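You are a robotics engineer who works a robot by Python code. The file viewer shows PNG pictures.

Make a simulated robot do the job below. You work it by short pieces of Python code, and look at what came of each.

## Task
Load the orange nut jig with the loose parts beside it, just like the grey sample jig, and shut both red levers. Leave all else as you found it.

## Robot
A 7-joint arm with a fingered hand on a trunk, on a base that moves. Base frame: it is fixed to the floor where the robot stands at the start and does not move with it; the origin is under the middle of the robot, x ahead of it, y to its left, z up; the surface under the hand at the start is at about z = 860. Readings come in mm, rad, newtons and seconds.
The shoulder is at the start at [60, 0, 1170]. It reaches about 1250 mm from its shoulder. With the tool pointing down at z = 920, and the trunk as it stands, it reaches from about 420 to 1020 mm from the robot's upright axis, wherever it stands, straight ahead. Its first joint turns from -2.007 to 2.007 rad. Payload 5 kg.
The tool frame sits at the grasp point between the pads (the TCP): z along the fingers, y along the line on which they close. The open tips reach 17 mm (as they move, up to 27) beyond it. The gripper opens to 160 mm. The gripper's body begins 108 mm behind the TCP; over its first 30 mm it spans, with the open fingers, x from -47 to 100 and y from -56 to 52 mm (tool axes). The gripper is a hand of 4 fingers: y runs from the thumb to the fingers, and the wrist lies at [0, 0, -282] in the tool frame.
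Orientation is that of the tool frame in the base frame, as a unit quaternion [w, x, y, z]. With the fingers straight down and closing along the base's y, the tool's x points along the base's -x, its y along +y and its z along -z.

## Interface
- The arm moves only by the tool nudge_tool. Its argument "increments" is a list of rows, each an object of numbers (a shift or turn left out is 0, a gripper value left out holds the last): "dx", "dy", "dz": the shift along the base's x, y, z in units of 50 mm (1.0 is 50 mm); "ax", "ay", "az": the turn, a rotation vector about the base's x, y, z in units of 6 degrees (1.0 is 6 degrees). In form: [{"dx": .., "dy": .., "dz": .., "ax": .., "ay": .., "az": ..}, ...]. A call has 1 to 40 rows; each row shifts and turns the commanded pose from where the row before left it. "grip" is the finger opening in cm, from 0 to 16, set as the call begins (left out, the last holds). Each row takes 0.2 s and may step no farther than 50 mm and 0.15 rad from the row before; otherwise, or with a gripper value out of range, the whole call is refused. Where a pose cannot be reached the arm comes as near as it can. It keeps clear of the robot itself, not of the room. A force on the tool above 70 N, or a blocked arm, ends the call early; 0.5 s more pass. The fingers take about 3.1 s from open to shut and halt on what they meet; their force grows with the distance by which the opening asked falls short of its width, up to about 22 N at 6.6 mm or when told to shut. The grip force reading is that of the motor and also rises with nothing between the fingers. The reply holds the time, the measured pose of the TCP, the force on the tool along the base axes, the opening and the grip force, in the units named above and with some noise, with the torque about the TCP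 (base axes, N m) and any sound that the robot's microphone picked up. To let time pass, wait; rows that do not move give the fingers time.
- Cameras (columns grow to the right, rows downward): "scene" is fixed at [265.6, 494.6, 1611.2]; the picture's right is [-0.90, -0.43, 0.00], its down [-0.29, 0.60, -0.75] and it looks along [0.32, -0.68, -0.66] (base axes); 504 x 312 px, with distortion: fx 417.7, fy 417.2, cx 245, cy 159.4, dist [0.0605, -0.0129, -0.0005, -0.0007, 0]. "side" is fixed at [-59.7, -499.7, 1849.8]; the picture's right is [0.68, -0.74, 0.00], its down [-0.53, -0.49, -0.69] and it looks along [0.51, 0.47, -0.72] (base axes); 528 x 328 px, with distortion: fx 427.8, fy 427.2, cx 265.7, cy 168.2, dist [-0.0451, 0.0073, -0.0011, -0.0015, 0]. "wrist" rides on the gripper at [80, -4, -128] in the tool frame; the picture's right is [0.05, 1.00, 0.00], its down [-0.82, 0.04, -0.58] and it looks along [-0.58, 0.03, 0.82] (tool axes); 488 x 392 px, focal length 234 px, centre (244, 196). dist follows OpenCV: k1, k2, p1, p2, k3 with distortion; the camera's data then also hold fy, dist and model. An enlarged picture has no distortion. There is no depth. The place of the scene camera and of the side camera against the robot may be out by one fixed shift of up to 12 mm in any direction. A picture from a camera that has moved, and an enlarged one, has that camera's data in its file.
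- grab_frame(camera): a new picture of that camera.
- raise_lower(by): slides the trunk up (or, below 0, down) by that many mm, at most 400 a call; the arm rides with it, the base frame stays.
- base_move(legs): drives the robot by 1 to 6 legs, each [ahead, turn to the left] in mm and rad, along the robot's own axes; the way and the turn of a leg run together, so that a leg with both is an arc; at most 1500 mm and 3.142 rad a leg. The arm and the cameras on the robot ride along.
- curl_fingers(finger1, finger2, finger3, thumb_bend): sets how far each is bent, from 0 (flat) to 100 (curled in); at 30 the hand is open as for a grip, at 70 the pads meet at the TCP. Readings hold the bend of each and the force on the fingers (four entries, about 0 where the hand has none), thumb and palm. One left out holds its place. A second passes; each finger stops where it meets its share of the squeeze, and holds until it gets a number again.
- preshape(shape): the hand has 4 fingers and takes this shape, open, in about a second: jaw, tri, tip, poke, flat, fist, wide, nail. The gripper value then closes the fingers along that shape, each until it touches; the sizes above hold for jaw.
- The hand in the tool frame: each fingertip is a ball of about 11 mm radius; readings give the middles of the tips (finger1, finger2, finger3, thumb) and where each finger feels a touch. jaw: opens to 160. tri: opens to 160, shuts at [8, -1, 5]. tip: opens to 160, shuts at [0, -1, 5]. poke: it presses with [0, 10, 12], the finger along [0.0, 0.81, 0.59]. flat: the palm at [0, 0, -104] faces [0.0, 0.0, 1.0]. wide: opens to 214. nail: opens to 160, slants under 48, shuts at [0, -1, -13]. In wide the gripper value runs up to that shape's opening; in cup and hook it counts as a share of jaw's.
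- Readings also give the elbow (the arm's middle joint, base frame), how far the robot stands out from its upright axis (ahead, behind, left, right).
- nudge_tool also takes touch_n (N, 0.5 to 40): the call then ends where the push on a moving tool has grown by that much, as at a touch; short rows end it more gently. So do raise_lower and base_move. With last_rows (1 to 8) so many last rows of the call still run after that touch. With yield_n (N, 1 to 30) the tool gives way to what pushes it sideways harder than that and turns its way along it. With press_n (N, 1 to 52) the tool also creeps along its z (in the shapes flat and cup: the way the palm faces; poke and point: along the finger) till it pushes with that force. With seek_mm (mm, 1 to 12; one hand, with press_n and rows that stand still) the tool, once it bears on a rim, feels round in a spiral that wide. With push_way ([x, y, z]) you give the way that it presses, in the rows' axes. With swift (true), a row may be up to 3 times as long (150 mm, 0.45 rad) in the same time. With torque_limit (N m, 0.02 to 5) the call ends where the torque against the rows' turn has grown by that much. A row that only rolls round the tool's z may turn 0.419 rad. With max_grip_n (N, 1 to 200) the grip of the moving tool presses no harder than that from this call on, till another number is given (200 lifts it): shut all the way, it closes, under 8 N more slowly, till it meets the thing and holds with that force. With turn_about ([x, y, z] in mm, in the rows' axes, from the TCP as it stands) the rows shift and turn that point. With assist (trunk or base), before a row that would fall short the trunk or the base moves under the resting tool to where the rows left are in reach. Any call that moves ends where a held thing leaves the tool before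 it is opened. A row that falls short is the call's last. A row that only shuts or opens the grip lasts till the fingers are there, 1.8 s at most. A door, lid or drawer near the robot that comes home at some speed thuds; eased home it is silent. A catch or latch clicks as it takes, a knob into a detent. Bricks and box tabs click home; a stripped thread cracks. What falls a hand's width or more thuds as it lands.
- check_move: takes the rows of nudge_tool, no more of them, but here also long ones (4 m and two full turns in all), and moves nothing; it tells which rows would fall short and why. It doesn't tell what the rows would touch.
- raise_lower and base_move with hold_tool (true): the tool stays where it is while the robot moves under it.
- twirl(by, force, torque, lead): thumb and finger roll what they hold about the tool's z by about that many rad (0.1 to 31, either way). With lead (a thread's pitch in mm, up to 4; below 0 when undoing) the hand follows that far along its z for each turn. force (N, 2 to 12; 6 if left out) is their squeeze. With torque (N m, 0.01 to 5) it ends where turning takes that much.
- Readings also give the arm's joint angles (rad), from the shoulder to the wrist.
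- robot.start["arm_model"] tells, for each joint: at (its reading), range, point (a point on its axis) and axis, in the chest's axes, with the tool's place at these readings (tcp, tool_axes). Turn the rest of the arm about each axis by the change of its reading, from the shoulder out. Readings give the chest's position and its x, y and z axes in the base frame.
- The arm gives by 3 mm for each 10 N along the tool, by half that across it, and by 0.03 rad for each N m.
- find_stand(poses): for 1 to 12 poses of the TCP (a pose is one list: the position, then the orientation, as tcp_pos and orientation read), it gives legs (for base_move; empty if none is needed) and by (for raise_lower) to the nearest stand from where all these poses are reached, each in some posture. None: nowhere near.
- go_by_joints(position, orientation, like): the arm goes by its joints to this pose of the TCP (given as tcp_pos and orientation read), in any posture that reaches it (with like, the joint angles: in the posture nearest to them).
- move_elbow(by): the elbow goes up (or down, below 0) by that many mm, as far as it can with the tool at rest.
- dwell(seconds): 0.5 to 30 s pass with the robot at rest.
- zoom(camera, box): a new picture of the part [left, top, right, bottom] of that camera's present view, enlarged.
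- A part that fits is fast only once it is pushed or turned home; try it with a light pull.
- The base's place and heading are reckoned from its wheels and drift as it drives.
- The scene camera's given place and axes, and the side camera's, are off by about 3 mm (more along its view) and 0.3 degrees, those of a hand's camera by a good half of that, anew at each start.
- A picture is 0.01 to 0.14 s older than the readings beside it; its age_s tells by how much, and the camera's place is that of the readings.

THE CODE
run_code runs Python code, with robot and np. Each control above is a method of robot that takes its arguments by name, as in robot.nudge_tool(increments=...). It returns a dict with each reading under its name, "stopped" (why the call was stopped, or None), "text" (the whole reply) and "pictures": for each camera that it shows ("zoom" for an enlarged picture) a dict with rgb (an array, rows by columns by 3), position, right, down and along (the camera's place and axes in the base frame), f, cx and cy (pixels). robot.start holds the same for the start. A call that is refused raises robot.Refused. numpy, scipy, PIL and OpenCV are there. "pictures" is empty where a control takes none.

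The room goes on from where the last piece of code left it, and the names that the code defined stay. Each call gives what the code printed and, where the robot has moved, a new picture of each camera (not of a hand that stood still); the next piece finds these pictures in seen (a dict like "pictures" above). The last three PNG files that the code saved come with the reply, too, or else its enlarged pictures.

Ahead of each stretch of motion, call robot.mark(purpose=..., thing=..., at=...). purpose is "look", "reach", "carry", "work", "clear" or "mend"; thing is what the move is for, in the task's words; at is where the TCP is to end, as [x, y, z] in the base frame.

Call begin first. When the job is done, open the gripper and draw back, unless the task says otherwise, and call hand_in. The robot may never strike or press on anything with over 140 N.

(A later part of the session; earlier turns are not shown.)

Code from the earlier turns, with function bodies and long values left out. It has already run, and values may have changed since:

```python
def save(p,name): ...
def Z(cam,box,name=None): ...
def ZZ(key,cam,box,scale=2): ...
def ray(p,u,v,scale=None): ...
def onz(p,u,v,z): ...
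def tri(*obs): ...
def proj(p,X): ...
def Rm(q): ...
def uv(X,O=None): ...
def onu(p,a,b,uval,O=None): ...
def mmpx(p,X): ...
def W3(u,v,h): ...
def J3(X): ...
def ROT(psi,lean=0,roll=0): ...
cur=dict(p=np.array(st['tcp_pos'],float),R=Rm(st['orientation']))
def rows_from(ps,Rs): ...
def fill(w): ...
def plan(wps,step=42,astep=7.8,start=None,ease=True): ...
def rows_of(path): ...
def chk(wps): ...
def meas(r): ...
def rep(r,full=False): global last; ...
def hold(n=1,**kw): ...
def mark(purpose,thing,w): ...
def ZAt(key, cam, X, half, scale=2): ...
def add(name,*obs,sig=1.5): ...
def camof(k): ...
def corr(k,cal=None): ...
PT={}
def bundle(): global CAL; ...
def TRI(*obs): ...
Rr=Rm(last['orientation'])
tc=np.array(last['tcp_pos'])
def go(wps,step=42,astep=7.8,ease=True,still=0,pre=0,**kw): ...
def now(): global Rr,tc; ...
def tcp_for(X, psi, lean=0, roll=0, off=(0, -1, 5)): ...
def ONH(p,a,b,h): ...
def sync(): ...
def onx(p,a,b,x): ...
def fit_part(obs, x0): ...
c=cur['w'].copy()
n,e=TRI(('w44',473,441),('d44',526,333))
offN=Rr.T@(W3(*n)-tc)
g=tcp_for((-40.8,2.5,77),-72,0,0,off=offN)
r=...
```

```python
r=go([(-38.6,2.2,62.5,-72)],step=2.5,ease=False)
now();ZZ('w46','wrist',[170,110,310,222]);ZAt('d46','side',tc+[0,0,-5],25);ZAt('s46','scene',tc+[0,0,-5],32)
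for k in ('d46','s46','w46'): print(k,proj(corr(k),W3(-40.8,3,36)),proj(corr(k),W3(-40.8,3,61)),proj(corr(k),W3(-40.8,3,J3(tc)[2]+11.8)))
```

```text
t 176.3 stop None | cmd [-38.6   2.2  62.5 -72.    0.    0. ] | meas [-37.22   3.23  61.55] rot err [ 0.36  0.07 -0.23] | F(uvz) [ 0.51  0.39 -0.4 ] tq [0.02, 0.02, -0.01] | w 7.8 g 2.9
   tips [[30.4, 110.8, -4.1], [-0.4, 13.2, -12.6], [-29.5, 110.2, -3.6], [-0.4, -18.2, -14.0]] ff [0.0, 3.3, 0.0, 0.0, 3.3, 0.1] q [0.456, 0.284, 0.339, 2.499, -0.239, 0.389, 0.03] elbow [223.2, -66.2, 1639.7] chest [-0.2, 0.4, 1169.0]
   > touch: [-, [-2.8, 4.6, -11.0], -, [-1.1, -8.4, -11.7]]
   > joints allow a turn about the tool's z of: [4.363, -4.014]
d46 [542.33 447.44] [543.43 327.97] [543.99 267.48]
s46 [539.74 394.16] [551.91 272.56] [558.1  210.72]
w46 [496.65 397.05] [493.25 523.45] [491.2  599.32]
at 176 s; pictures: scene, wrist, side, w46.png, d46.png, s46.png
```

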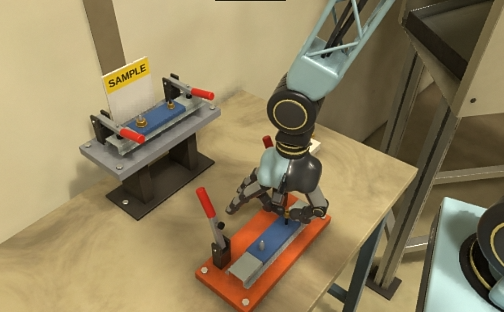

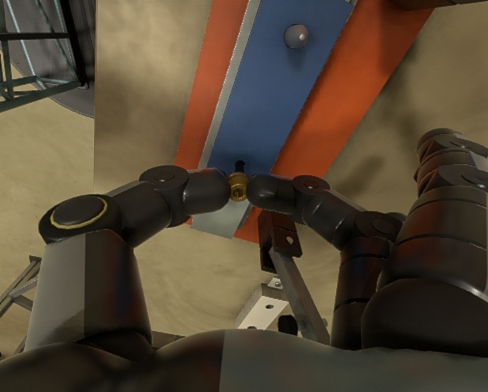

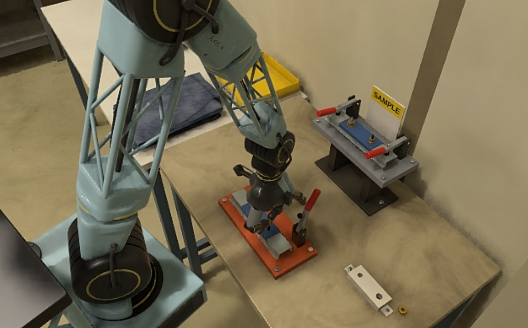

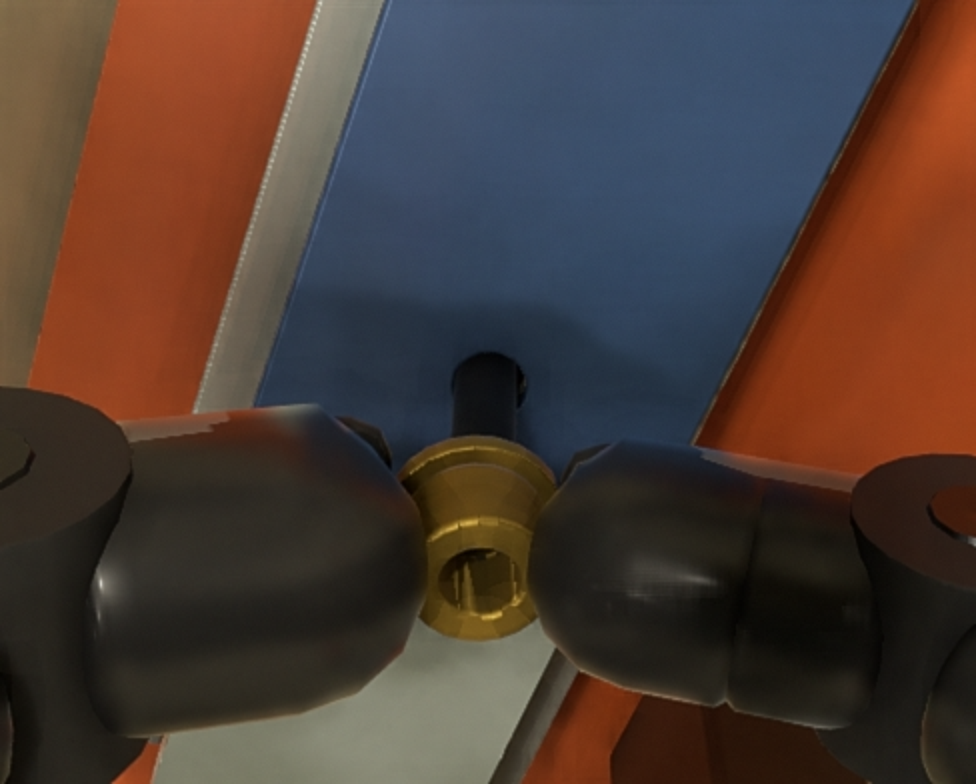

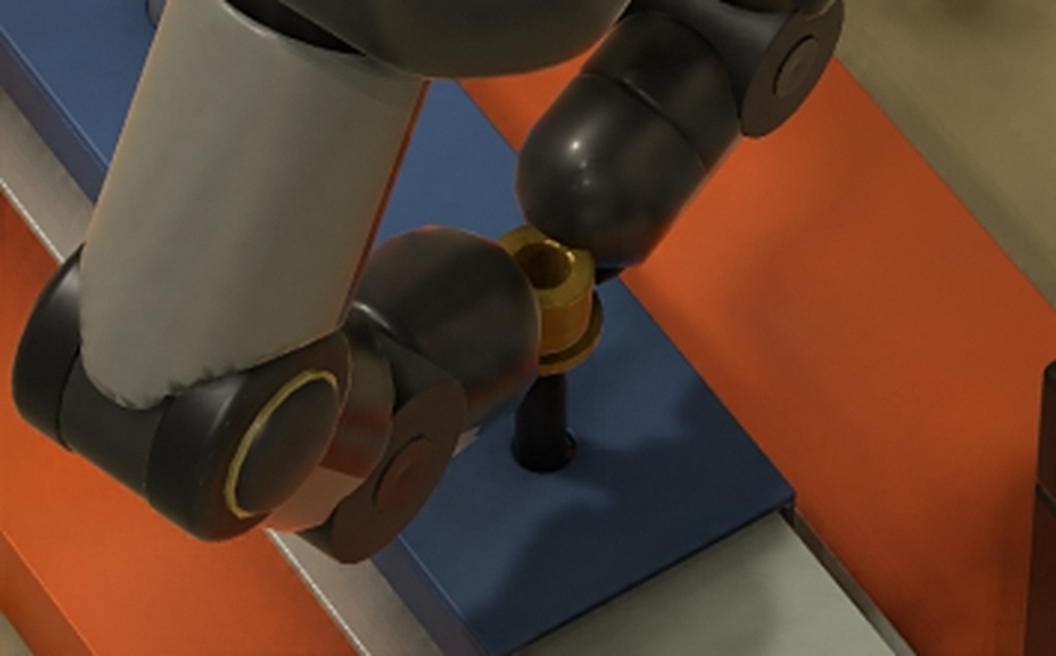

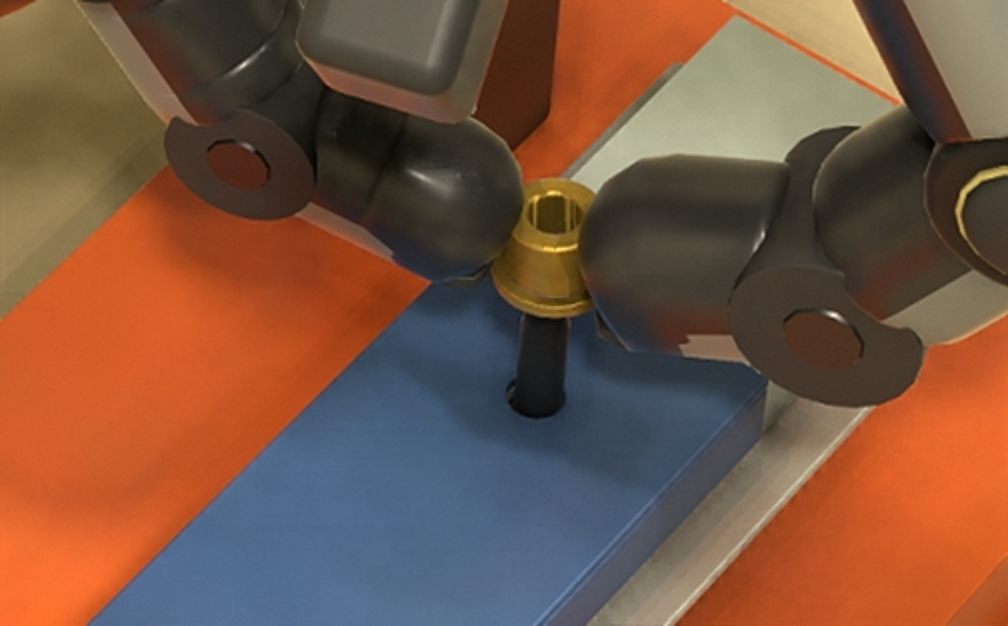

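```python
r=go([(-38.2,1.9,60,-72),(-38.2,1.9,32,-72)],step=2,ease=False,touch_n=2.5)
now();ZZ('w47','wrist',[170,110,310,222]);ZAt('d47','side',tc+[0,0,0],25);ZAt('s47','scene',tc+[0,0,0],32)
```

```text
t 178.7 stop stopped in row 10: the force on the tool changed by as much as was asked; the commanded pose now lies on the row's line, as far along as the tool got | cmd [-38.2    1.9   48.25 -72.     0.     0.  ] | meas [-37.08   1.75  48.25] rot err [ 0.36  0.07 -0.23] | F(uvz) [1.09 1.06 0.2 ] tq [0.0, -0.02, 0.0] | w 6.4 g 3.1
   tips [[30.4, 110.8, -4.1], [0.1, 12.1, -12.5], [-29.5, 110.2, -3.6], [-0.4, -15.9, -14.7]] ff [0.0, 2.0, 0.1, 0.0, 1.1, 0.0] q [0.429, 0.318, 0.309, 2.506, -0.272, 0.351, 0.059] elbow [244.2, -68.2, 1634.5] chest [-0.2, 0.4, 1169.0]
   > touch: [-, [-3.5, 4.8, -2.4], -, [-1.2, -8.6, -4.4]]
   > joints allow a turn about the tool's z of: [4.363, -4.014]
   > stopped in row 10: the force on the tool changed by as much as was asked; the commanded pose now lies on the row's line, as far along as the tool got
at 179 s; pictures: scene, wrist, side, w47.png, d47.png, s47.png
```

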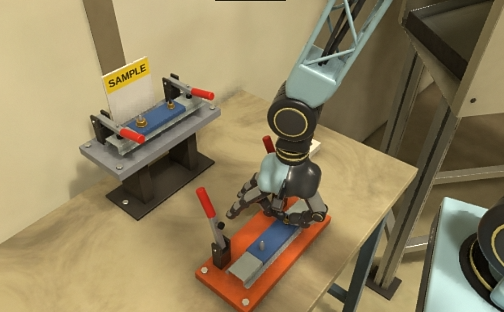

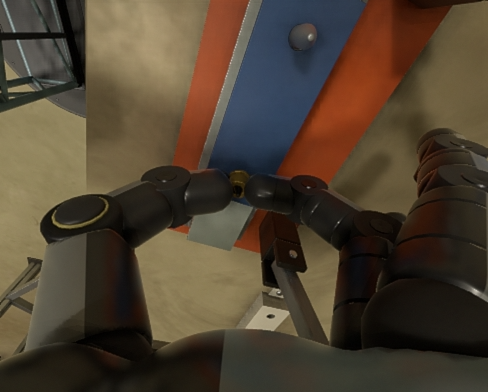

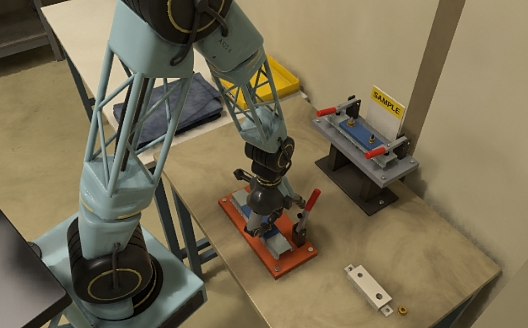

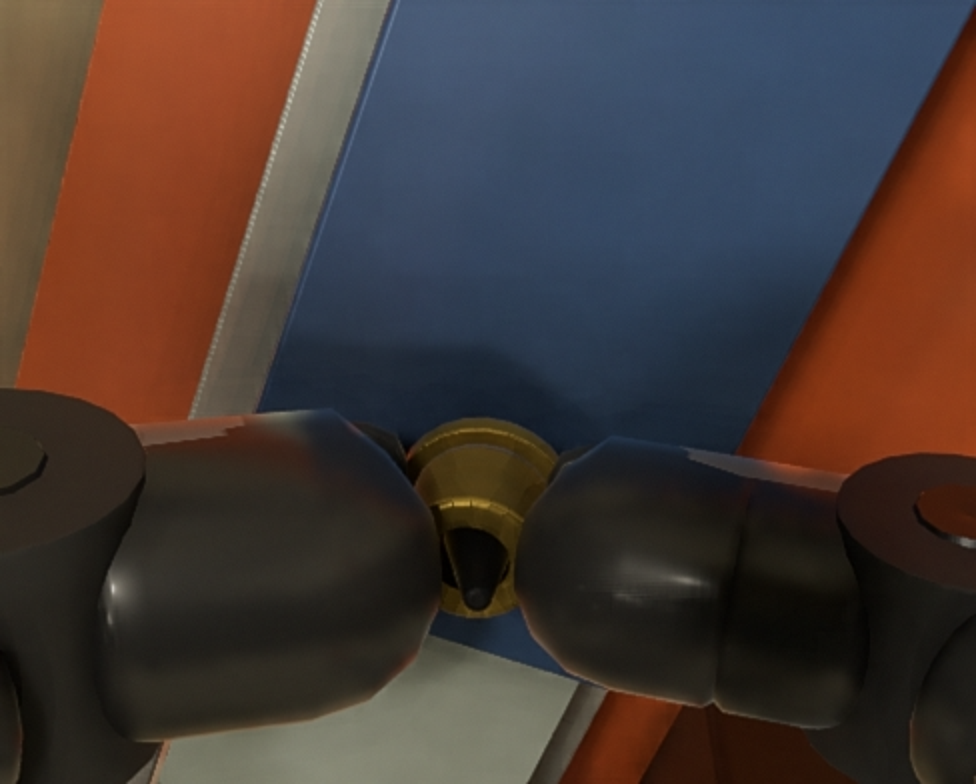

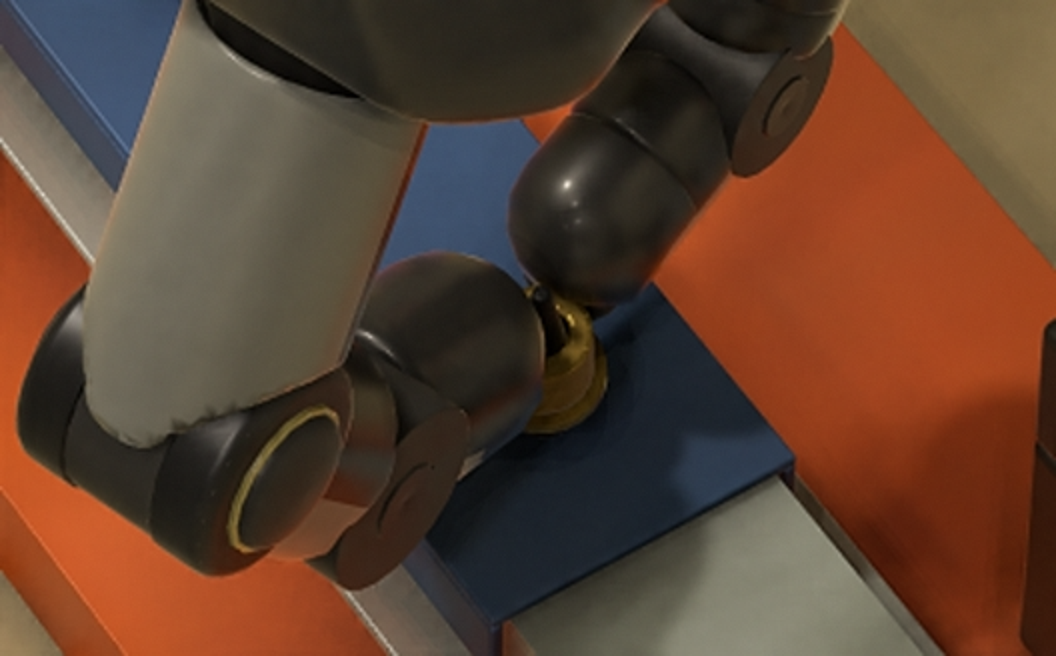

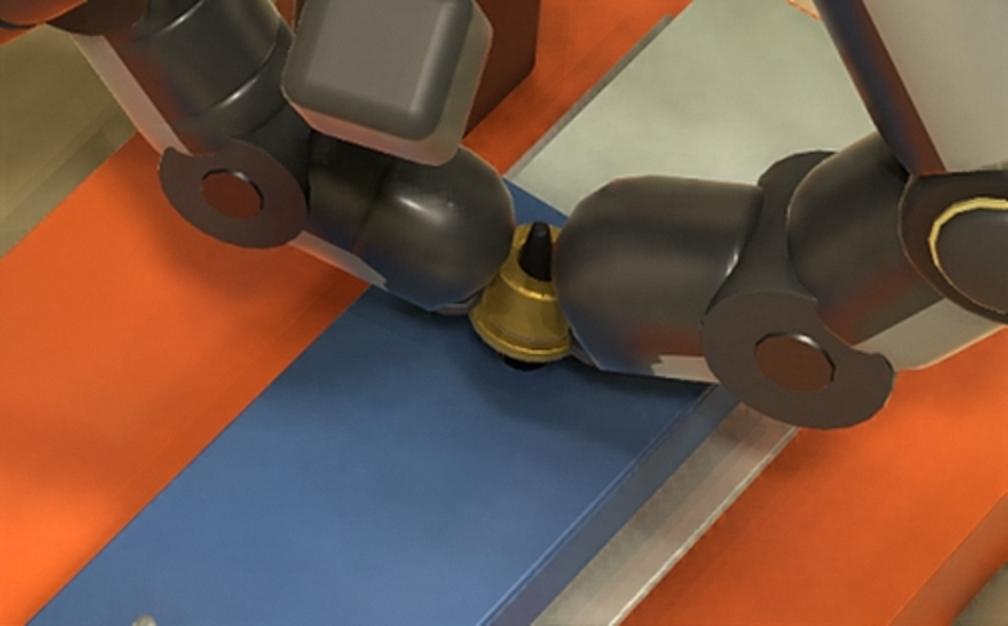

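```python
mark('clear','small nut',(-38,2,110))
r=hold(1,grip=3.5)
now();ZZ('w48','wrist',[170,110,310,222]);ZAt('d48','side',tc+[0,0,0],25);ZAt('s48','scene',tc+[0,0,0],32)
```

```text
t 180.6 stop None | cmd [-38.2    1.9   48.25 -72.     0.     0.  ] | meas [-37.32   1.6   48.25] rot err [ 0.36  0.07 -0.23] | F(uvz) [ 0.   0.  -0.4] tq [0.0, -0.03, 0.03] | w 35.2 g 0.0
   tips [[29.4, 124.1, -15.5], [-0.8, 28.4, -12.6], [-30.0, 122.7, -13.0], [0.3, -31.2, -13.8]] ff [0.1, 0.0, 0.0, 0.0, 0.1, 0.0] q [0.429, 0.318, 0.309, 2.506, -0.272, 0.349, 0.059] elbow [244.2, -68.2, 1634.5] chest [-0.2, 0.4, 1169.0]
   > mean force: [0.04, 0.18, 0.1]
   > joints allow a turn about the tool's z of: [4.363, -4.014]
at 181 s; pictures: scene, wrist, side, w48.png, d48.png, s48.png
```

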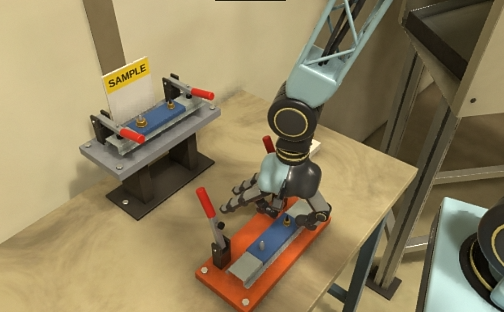

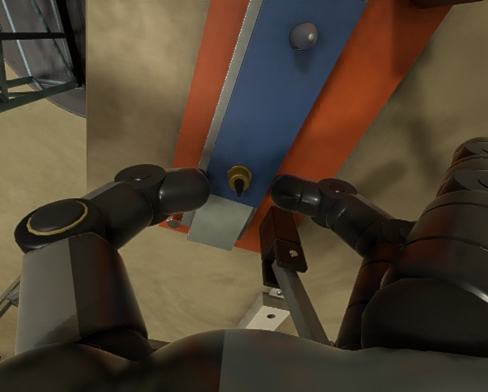

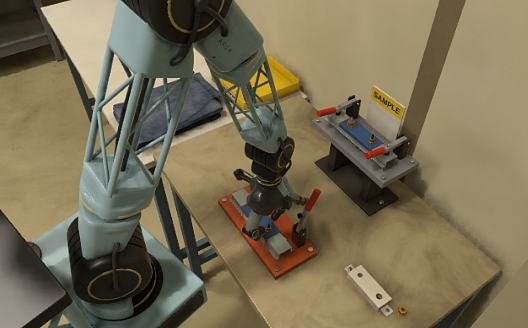

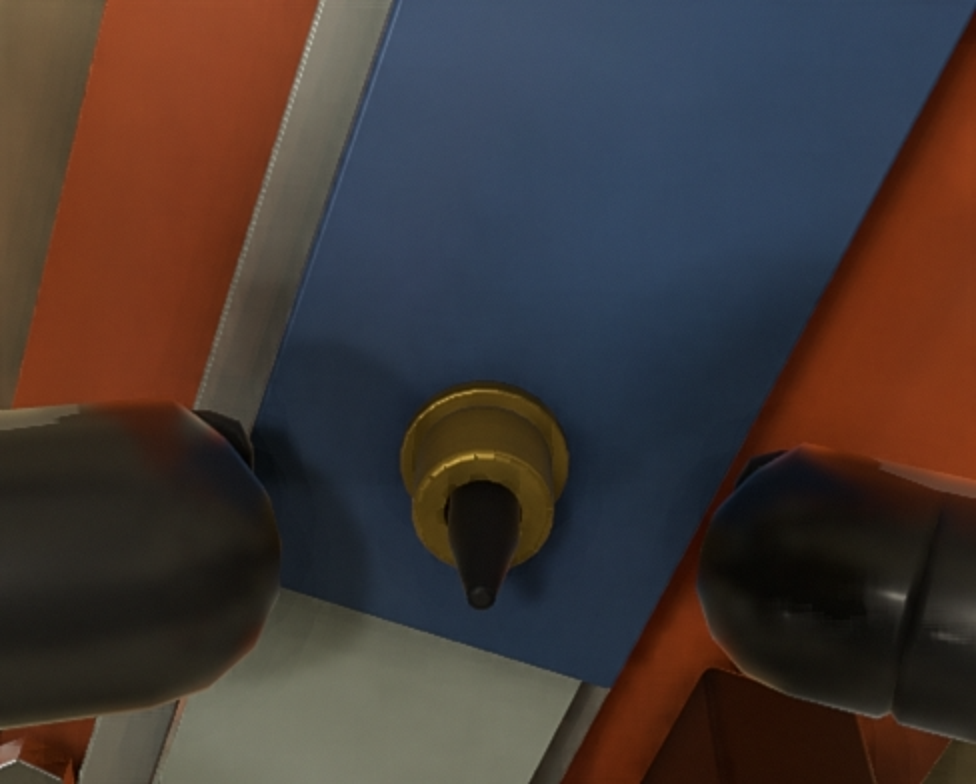

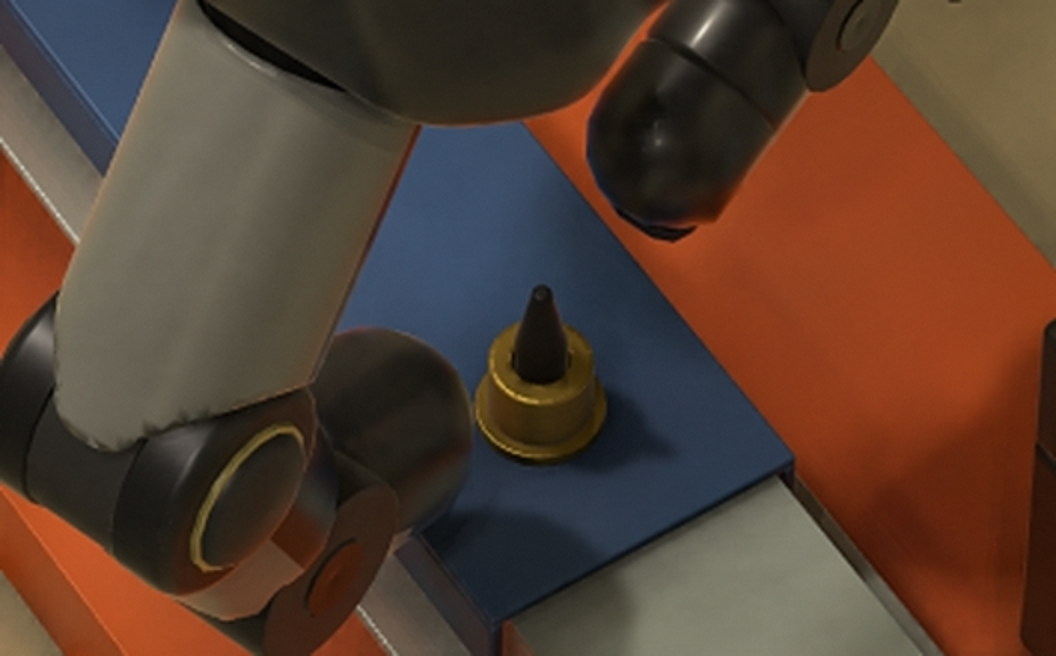

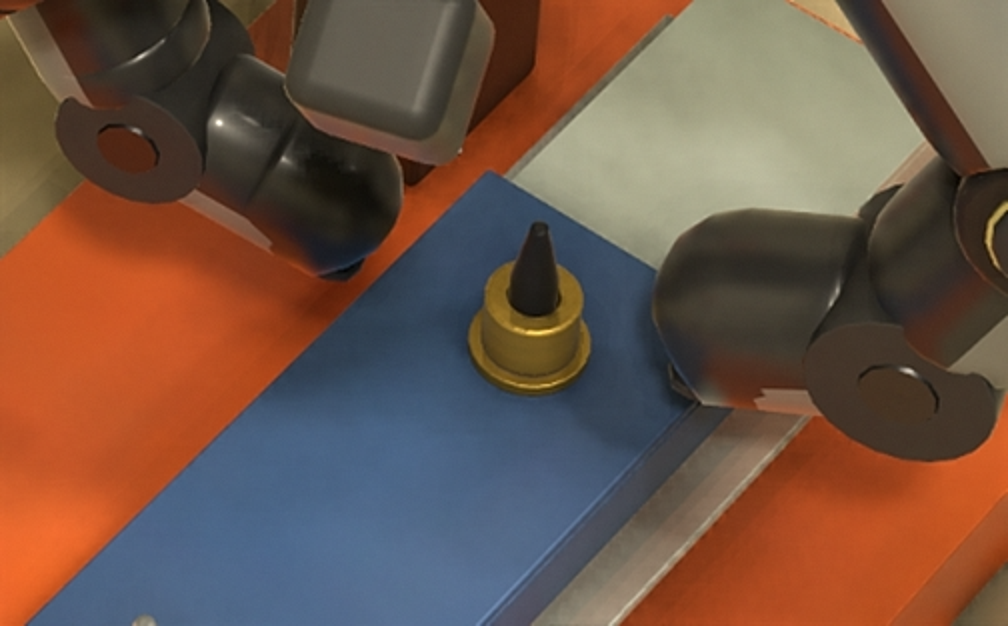

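```python
print('small nut top',TRI(('d48',541,361),('s48',534,297)),'tip',TRI(('d48',541,293),('s48',541,229)))
nL=J3(PT['nutL_top']);print(nL)
mark('reach','large nut',(nL[0],nL[1],-23))
r=go([(-38,2,110,-72),(-43,3,190,-72),(-100,15,224,-71),(-230,50,214,-67),(-360,135,130,-61),(nL[0],nL[1]+0.8,60,-60),(nL[0],nL[1]+0.8,8,-60)],step=36)
now();ZZ('w49','wrist',[150,100,330,245]);ZAt('d49','side',tc+[0,0,0],30);ZAt('s49','scene',tc+[0,0,0],36)
for k in ('w49','d49','s49'): print(proj(corr(k),PT['nutL_top']))
```

```text
small nut top (array([-41.23,   2.52,  46.51]), [0.04, 0.04]) tip (array([-41.14,   2.47,  60.54]), [0.01, 0.01])
[-389.3   163.03  -11.72]
t 185.3 stop None | cmd [-389.3   163.83    8.    -60.      0.      0.  ] | meas [-388.33  164.31    6.75] rot err [ 0.    0.   -0.11] | F(uvz) [ 0.05 -0.63  0.4 ] tq [-0.02, 0.02, -0.01] | w 35.5 g 0.2
   tips [[29.4, 124.1, -15.5], [-0.8, 28.4, -12.6], [-29.5, 121.9, -13.2], [0.3, -31.2, -13.8]] ff [0.0, 0.1, 0.1, 0.0, 0.0, 0.0] q [0.86, 0.665, 0.115, 1.916, -0.131, 0.569, -0.932] elbow [284.3, -257.8, 1536.3] chest [-0.2, 0.3, 1169.1]
   > joints allow a turn about the tool's z of: [4.887, -2.793]
[480.58 362.8 ]
[478.08 408.9 ]
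[516.15 379.22]
at 185 s; pictures: scene, wrist, side, w49.png, d49.png, s49.png
```

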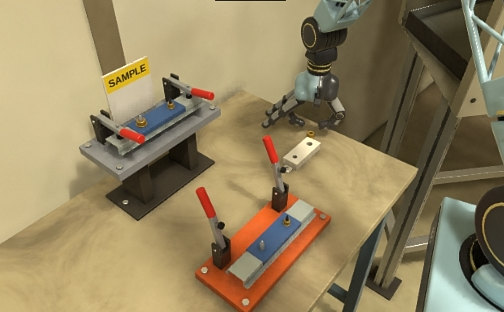

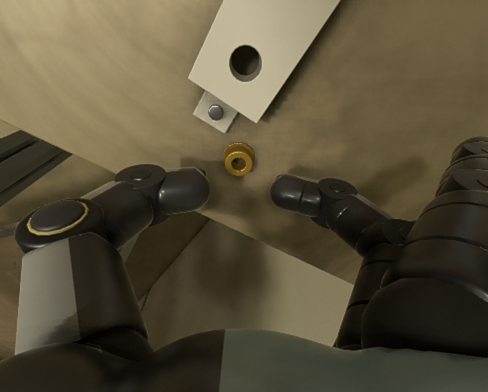

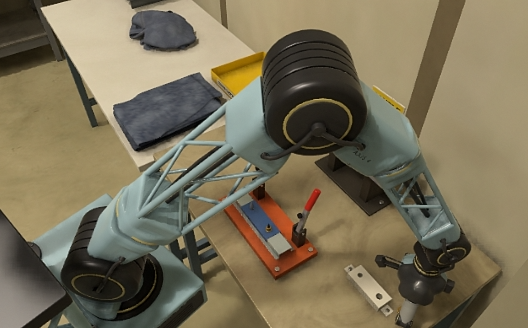

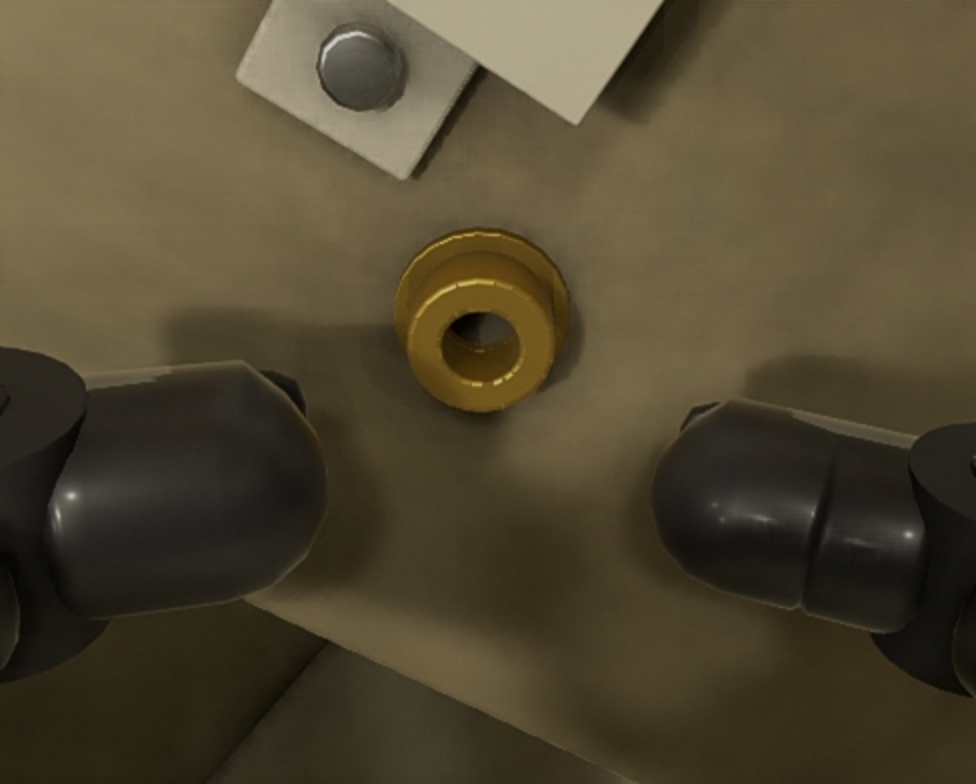

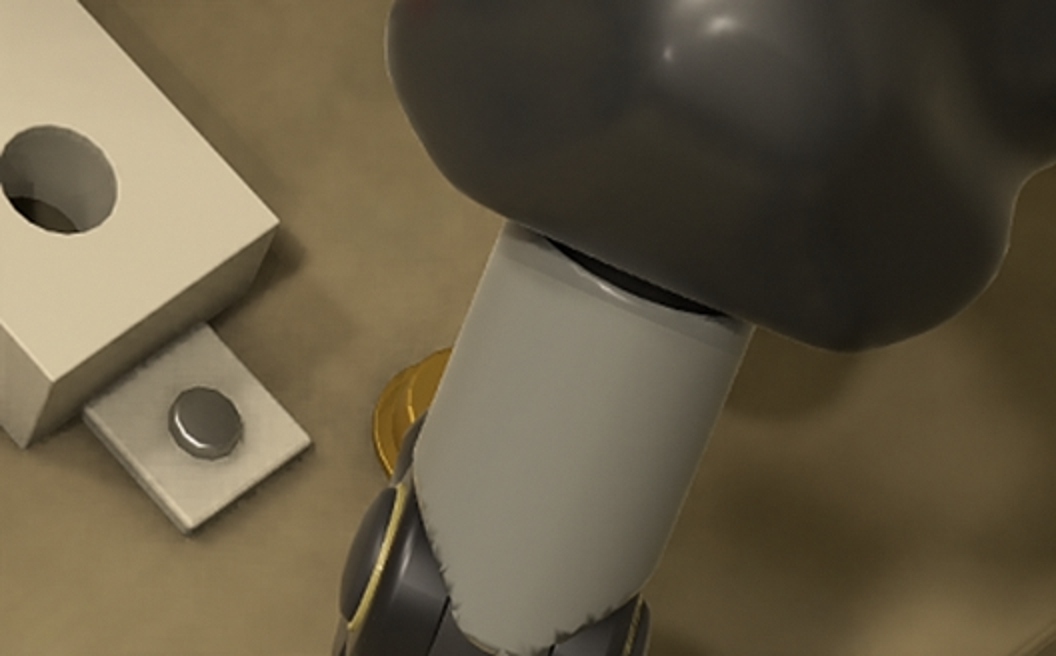

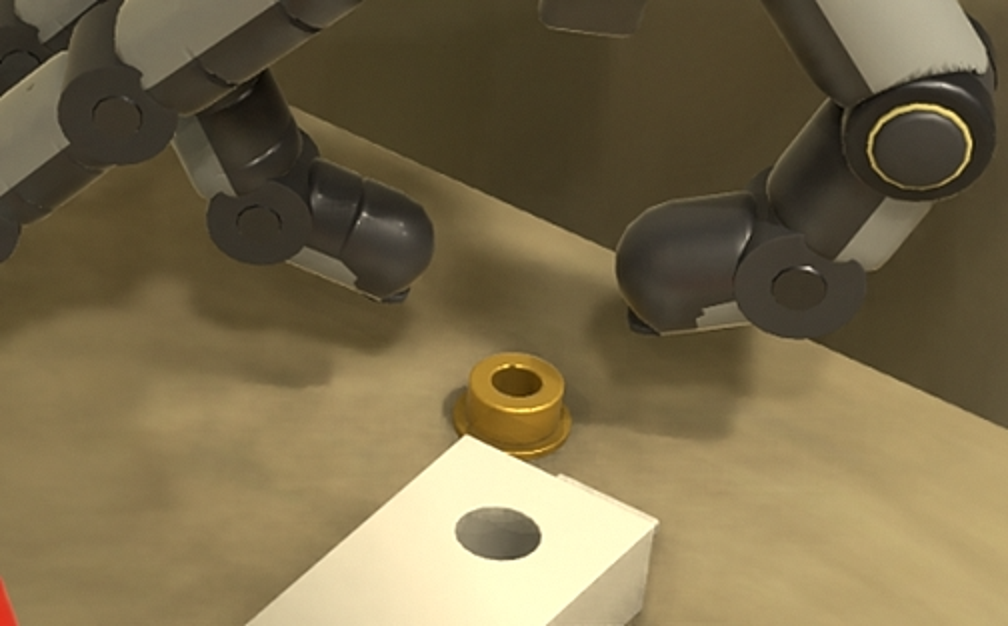

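```python
print(TRI(('w49',481,347),('s49',517,380.5)),ONH('w49',481,347,-11.7),ONH('s49',517,380.5,-11.7))
n=(ONH('w49',481,347,-11.7)*0.6+0.4*ONH('s49',517,380.5,-11.7));print(n,Rr.T@(W3(*n)-tc))
r=go([(n[0]-0.5,n[1],-4,-60),(n[0]-0.5,n[1],-19,-60)],step=8)
e=n[:2]-J3(r['tcp_pos'])[:2];print('left',e)
c=cur['w'][:2]+0.6*e
r=go([(c[0],c[1],-21.5,-60)],ease=False,still=7,press_n=3)
now();ZZ('w50','wrist',[170,130,310,242]);ZAt('s50','scene',tc+[0,0,10],30)
```

```text
(array([-386.2 ,  161.14,   -9.14]), [0.04, 0.04]) [-387.33  161.85  -11.7 ] [-389.14  162.69  -11.7 ]
[-388.05  162.18  -11.7 ] [ 1.3  -1.7  18.45]
t 186.7 stop None | cmd [-388.55  162.18  -19.    -60.      0.      0.  ] | meas [-386.51  162.92  -20.95] rot err [ 0.    0.   -0.11] | F(uvz) [ 0.07  0.29 -0.4 ] tq [0.0, 0.0, 0.01] | w 35.5 g 0.1
   tips [[29.4, 124.1, -15.5], [-0.8, 28.4, -12.6], [-29.5, 121.9, -13.2], [0.3, -31.2, -13.8]] ff [0.0, 0.1, 0.0, 0.0, 0.1, 0.0] q [0.853, 0.707, 0.106, 1.92, -0.138, 0.522, -0.925] elbow [298.9, -265.8, 1521.1] chest [-0.2, 0.2, 1169.1]
   > joints allow a turn about the tool's z of: [4.887, -2.793]
left [-1.54 -0.73]
t 188.6 stop None | cmd [-389.57  163.9   -24.75  -60.      0.      0.  ] | meas [-389.57  163.9   -24.75] rot err [ 0.    0.   -0.11] | F(uvz) [1.38 0.58 3.6 ] tq [0.0, 0.0, 0.0] | w 35.6 g 0.0
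   tips [[29.4, 124.1, -15.5], [-0.8, 28.4, -12.6], [-29.5, 121.9, -13.2], [0.0, -29.9, -13.9]] ff [0.0, 2.6, 0.1, 0.0, 1.3, 0.1] q [0.857, 0.712, 0.106, 1.918, -0.14, 0.517, -0.927] elbow [299.4, -269.3, 1521.4] chest [-0.4, 0.3, 1169.1]
   > mean force: [-0.03, 0.21, 3.36]
   > touch: [-, [-0.5, 21.3, -0.8], -, [-0.4, -30.3, -1.8]]
   > joints allow a turn about the tool's z of: [4.887, -2.793]
at 189 s; pictures: scene, wrist, side, w50.png, s50.png
```

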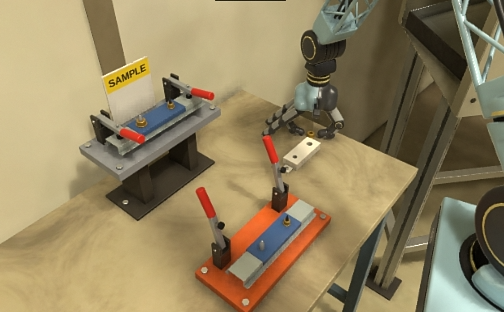

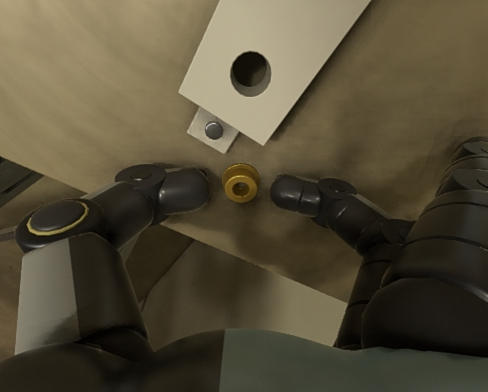

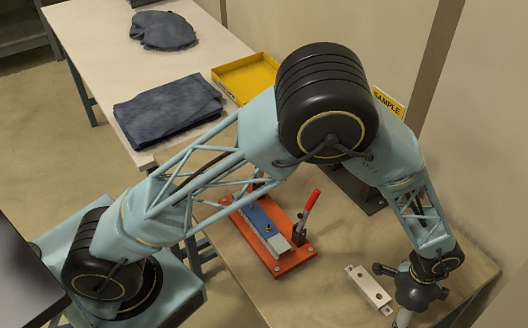

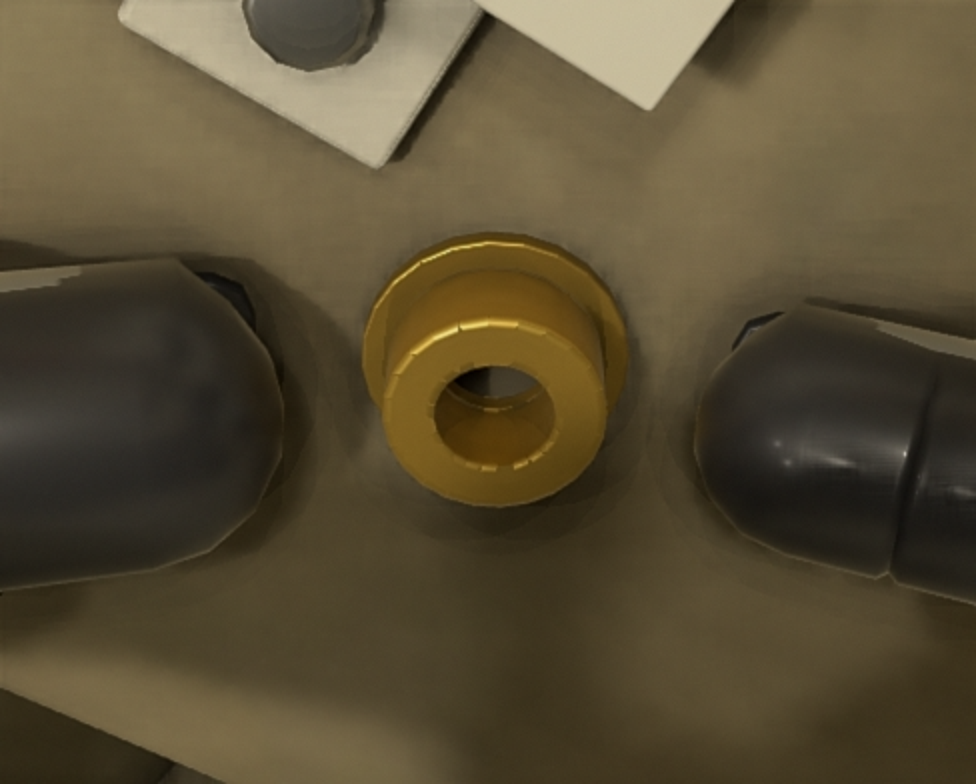

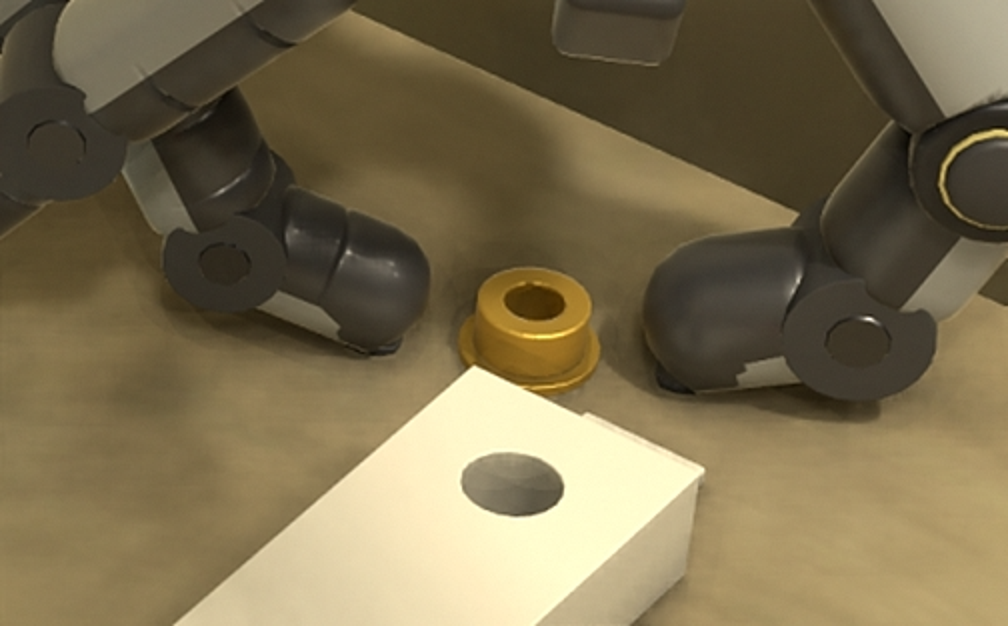

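```python
r=hold(9,grip=0,max_grip_n=5,press_n=3)
now();ZZ('w51','wrist',[170,130,310,242])
if r['finger forces'][4]>1.5 and r['width']>12:
    mark('carry','large nut',(43,2.5,36))
    cur['w'][:3]=[c[0],c[1],J3(r['tcp_pos'])[2]-1.2]
    r=go([(c[0],c[1],-15,-60),(c[0],c[1],12,-60)],step=4)
    now();ZZ('w52','wrist',[170,130,310,242]);ZAt('s52','scene',tc+[0,0,10],30)
```

```text
t 190.8 stop None | cmd [-388.71  165.23  -22.75  -60.      0.      0.  ] | meas [-388.71  165.23  -22.75] rot err [-0.95  0.47 -0.11] | F(uvz) [1.54 2.4  6.5 ] tq [0.21, -0.72, 0.0] | w 15.2 g 5.1
   tips [[30.3, 113.9, -5.8], [-1.0, 16.7, -12.0], [-30.8, 114.3, -6.0], [-0.4, -22.9, -13.8]] ff [3.2, 3.8, 3.1, 0.1, 4.0, 0.0] q [0.873, 0.707, 0.122, 1.925, -0.131, 0.504, -0.941] elbow [292.2, -265.8, 1519.2] chest [-0.3, 0.4, 1169.1]
   > mean force: [0.6, 0.21, 3.46]
   > touch: [[30.1, 113.5, 3.7], [2.8, 9.0, -4.1], [-29.7, 113.8, 3.4], [-0.3, -13.2, -7.4]]
   > joints allow a turn about the tool's z of: [4.887, -2.793]
t 193.3 stop None | cmd [-389.48  161.74   12.    -60.      0.      0.  ] | meas [-388.57  162.92   11.15] rot err [-0.26  0.02 -0.11] | F(uvz) [-0.03 -0.51 -0.1 ] tq [0.0, 0.04, -0.02] | w 15.2 g 4.5
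   tips [[30.8, 105.2, 1.2], [-1.0, 16.7, -12.0], [-29.7, 98.2, 1.4], [-0.4, -22.9, -13.8]] ff [0.0, 3.8, 0.0, 0.0, 3.9, 0.0] q [0.867, 0.654, 0.119, 1.922, -0.129, 0.571, -0.937] elbow [279.9, -253.1, 1537.9] chest [-0.3, 0.3, 1169.1]
   > touch: [-, [2.4, 9.0, -3.7], -, [0.4, -13.3, -7.5]]
   > joints allow a turn about the tool's z of: [4.887, -2.793]
at 193 s; pictures: scene, wrist, side, w51.png, w52.png, s52.png
```

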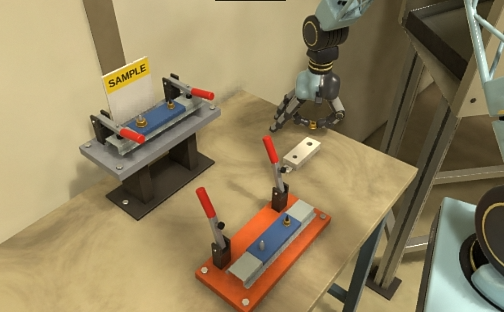

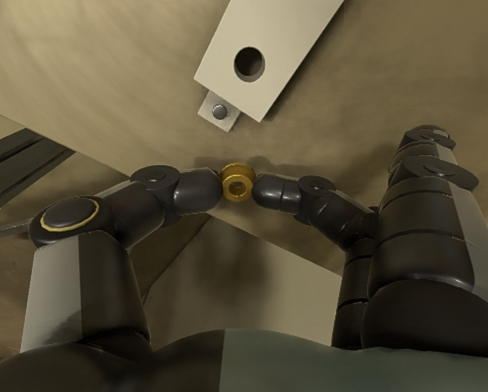

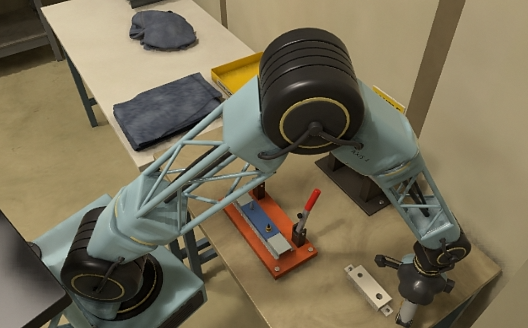

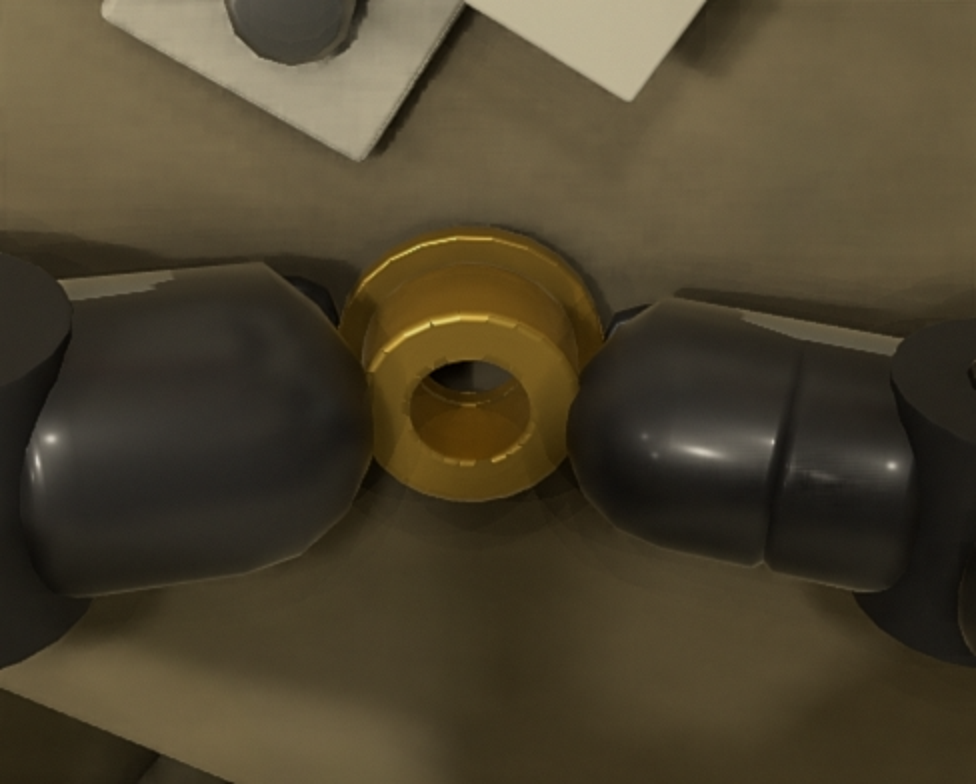

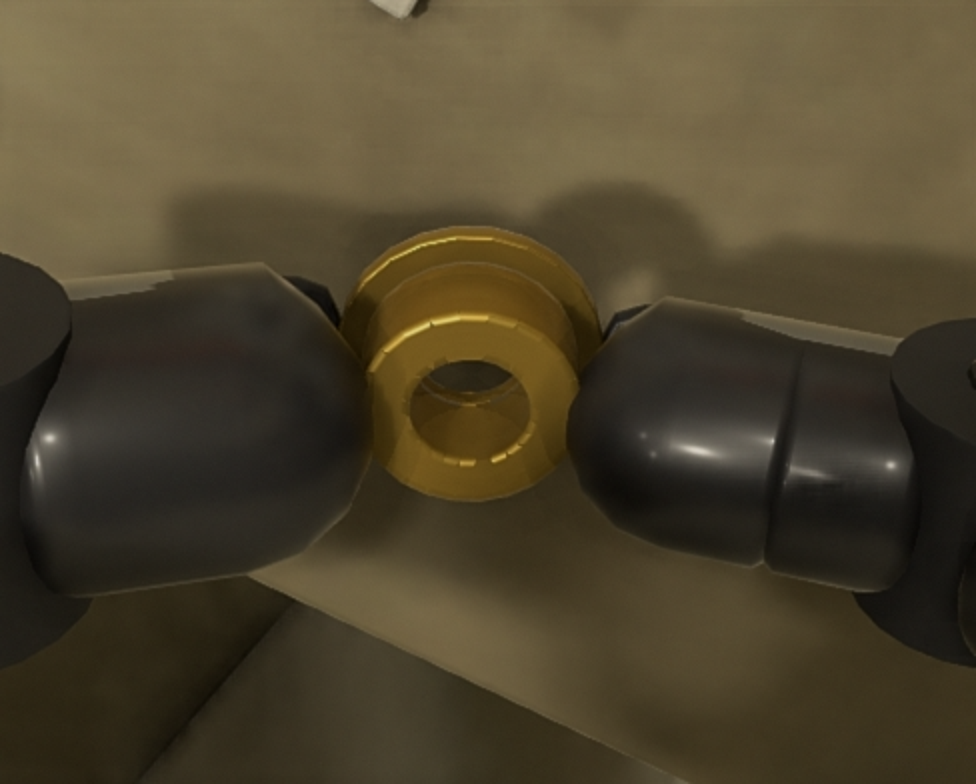

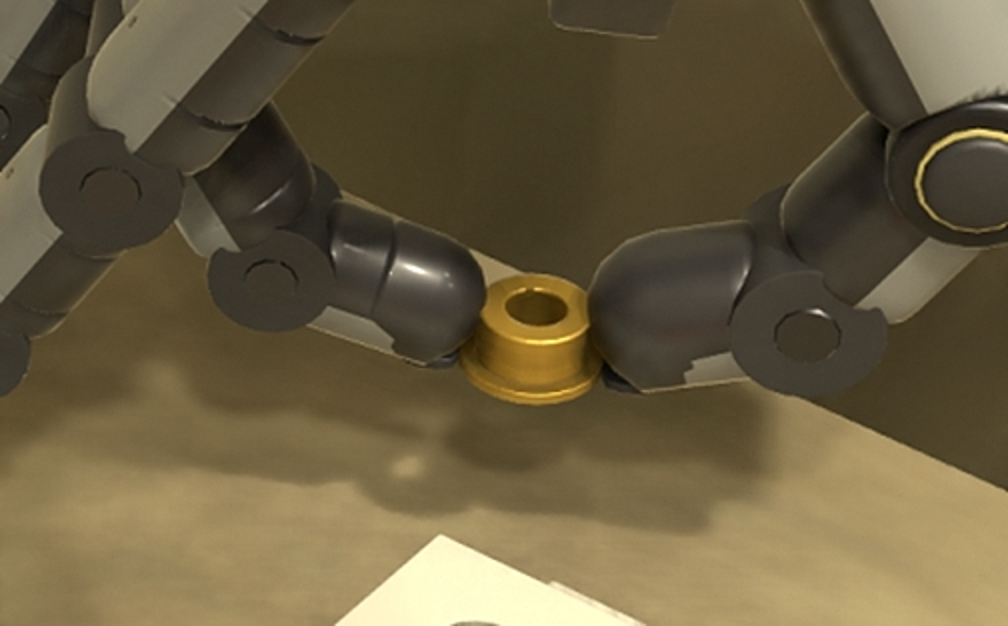

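```python
offL=np.array([1.2,-2.6,-11.5])
g=tcp_for((43.2,2.6,77.5),-108,0,0,off=offL);print(g)
r=go([(-388,160,65,-60),(-358,132,140,-62),(-235,52,224,-72),(-110,15,236,-85),(-20,4,222,-96),(g[0]-6,g[1],175,-106),(g[0],g[1],115,-108),(g[0],g[1],g[2],-108)],step=28)
now();ZZ('w53','wrist',[170,110,310,222]);ZAt('d53','side',tc+[0,0,-5],25);ZAt('s53','scene',tc+[0,0,-5],32)
```

```text
[  41.26    4.7    66.   -108.      0.      0.  ]
t 199.4 stop None | cmd [  41.26    4.7    66.   -108.      0.      0.  ] | meas [40.66  5.28 66.25] rot err [-0.09  0.24 -0.15] | F(uvz) [-0.14  0.24 -0.1 ] tq [0.0, -0.03, -0.02] | w 15.2 g 4.9
   tips [[30.8, 105.2, 1.2], [0.5, 16.6, -12.1], [-29.7, 98.2, 1.4], [-0.4, -22.9, -13.8]] ff [0.0, 4.3, 0.0, 0.0, 4.3, 0.1] q [0.332, 0.304, 0.419, 2.463, -0.298, 0.414, 0.909] elbow [242.6, -43.3, 1635.2] chest [-0.4, 0.5, 1169.5]
   > touch: [-, [3.3, 8.4, -4.2], -, [0.7, -12.7, -6.4]]
   > joints allow a turn about the tool's z of: [3.491, -4.887]
at 199 s; pictures: scene, wrist, side, w53.png, d53.png, s53.png
```

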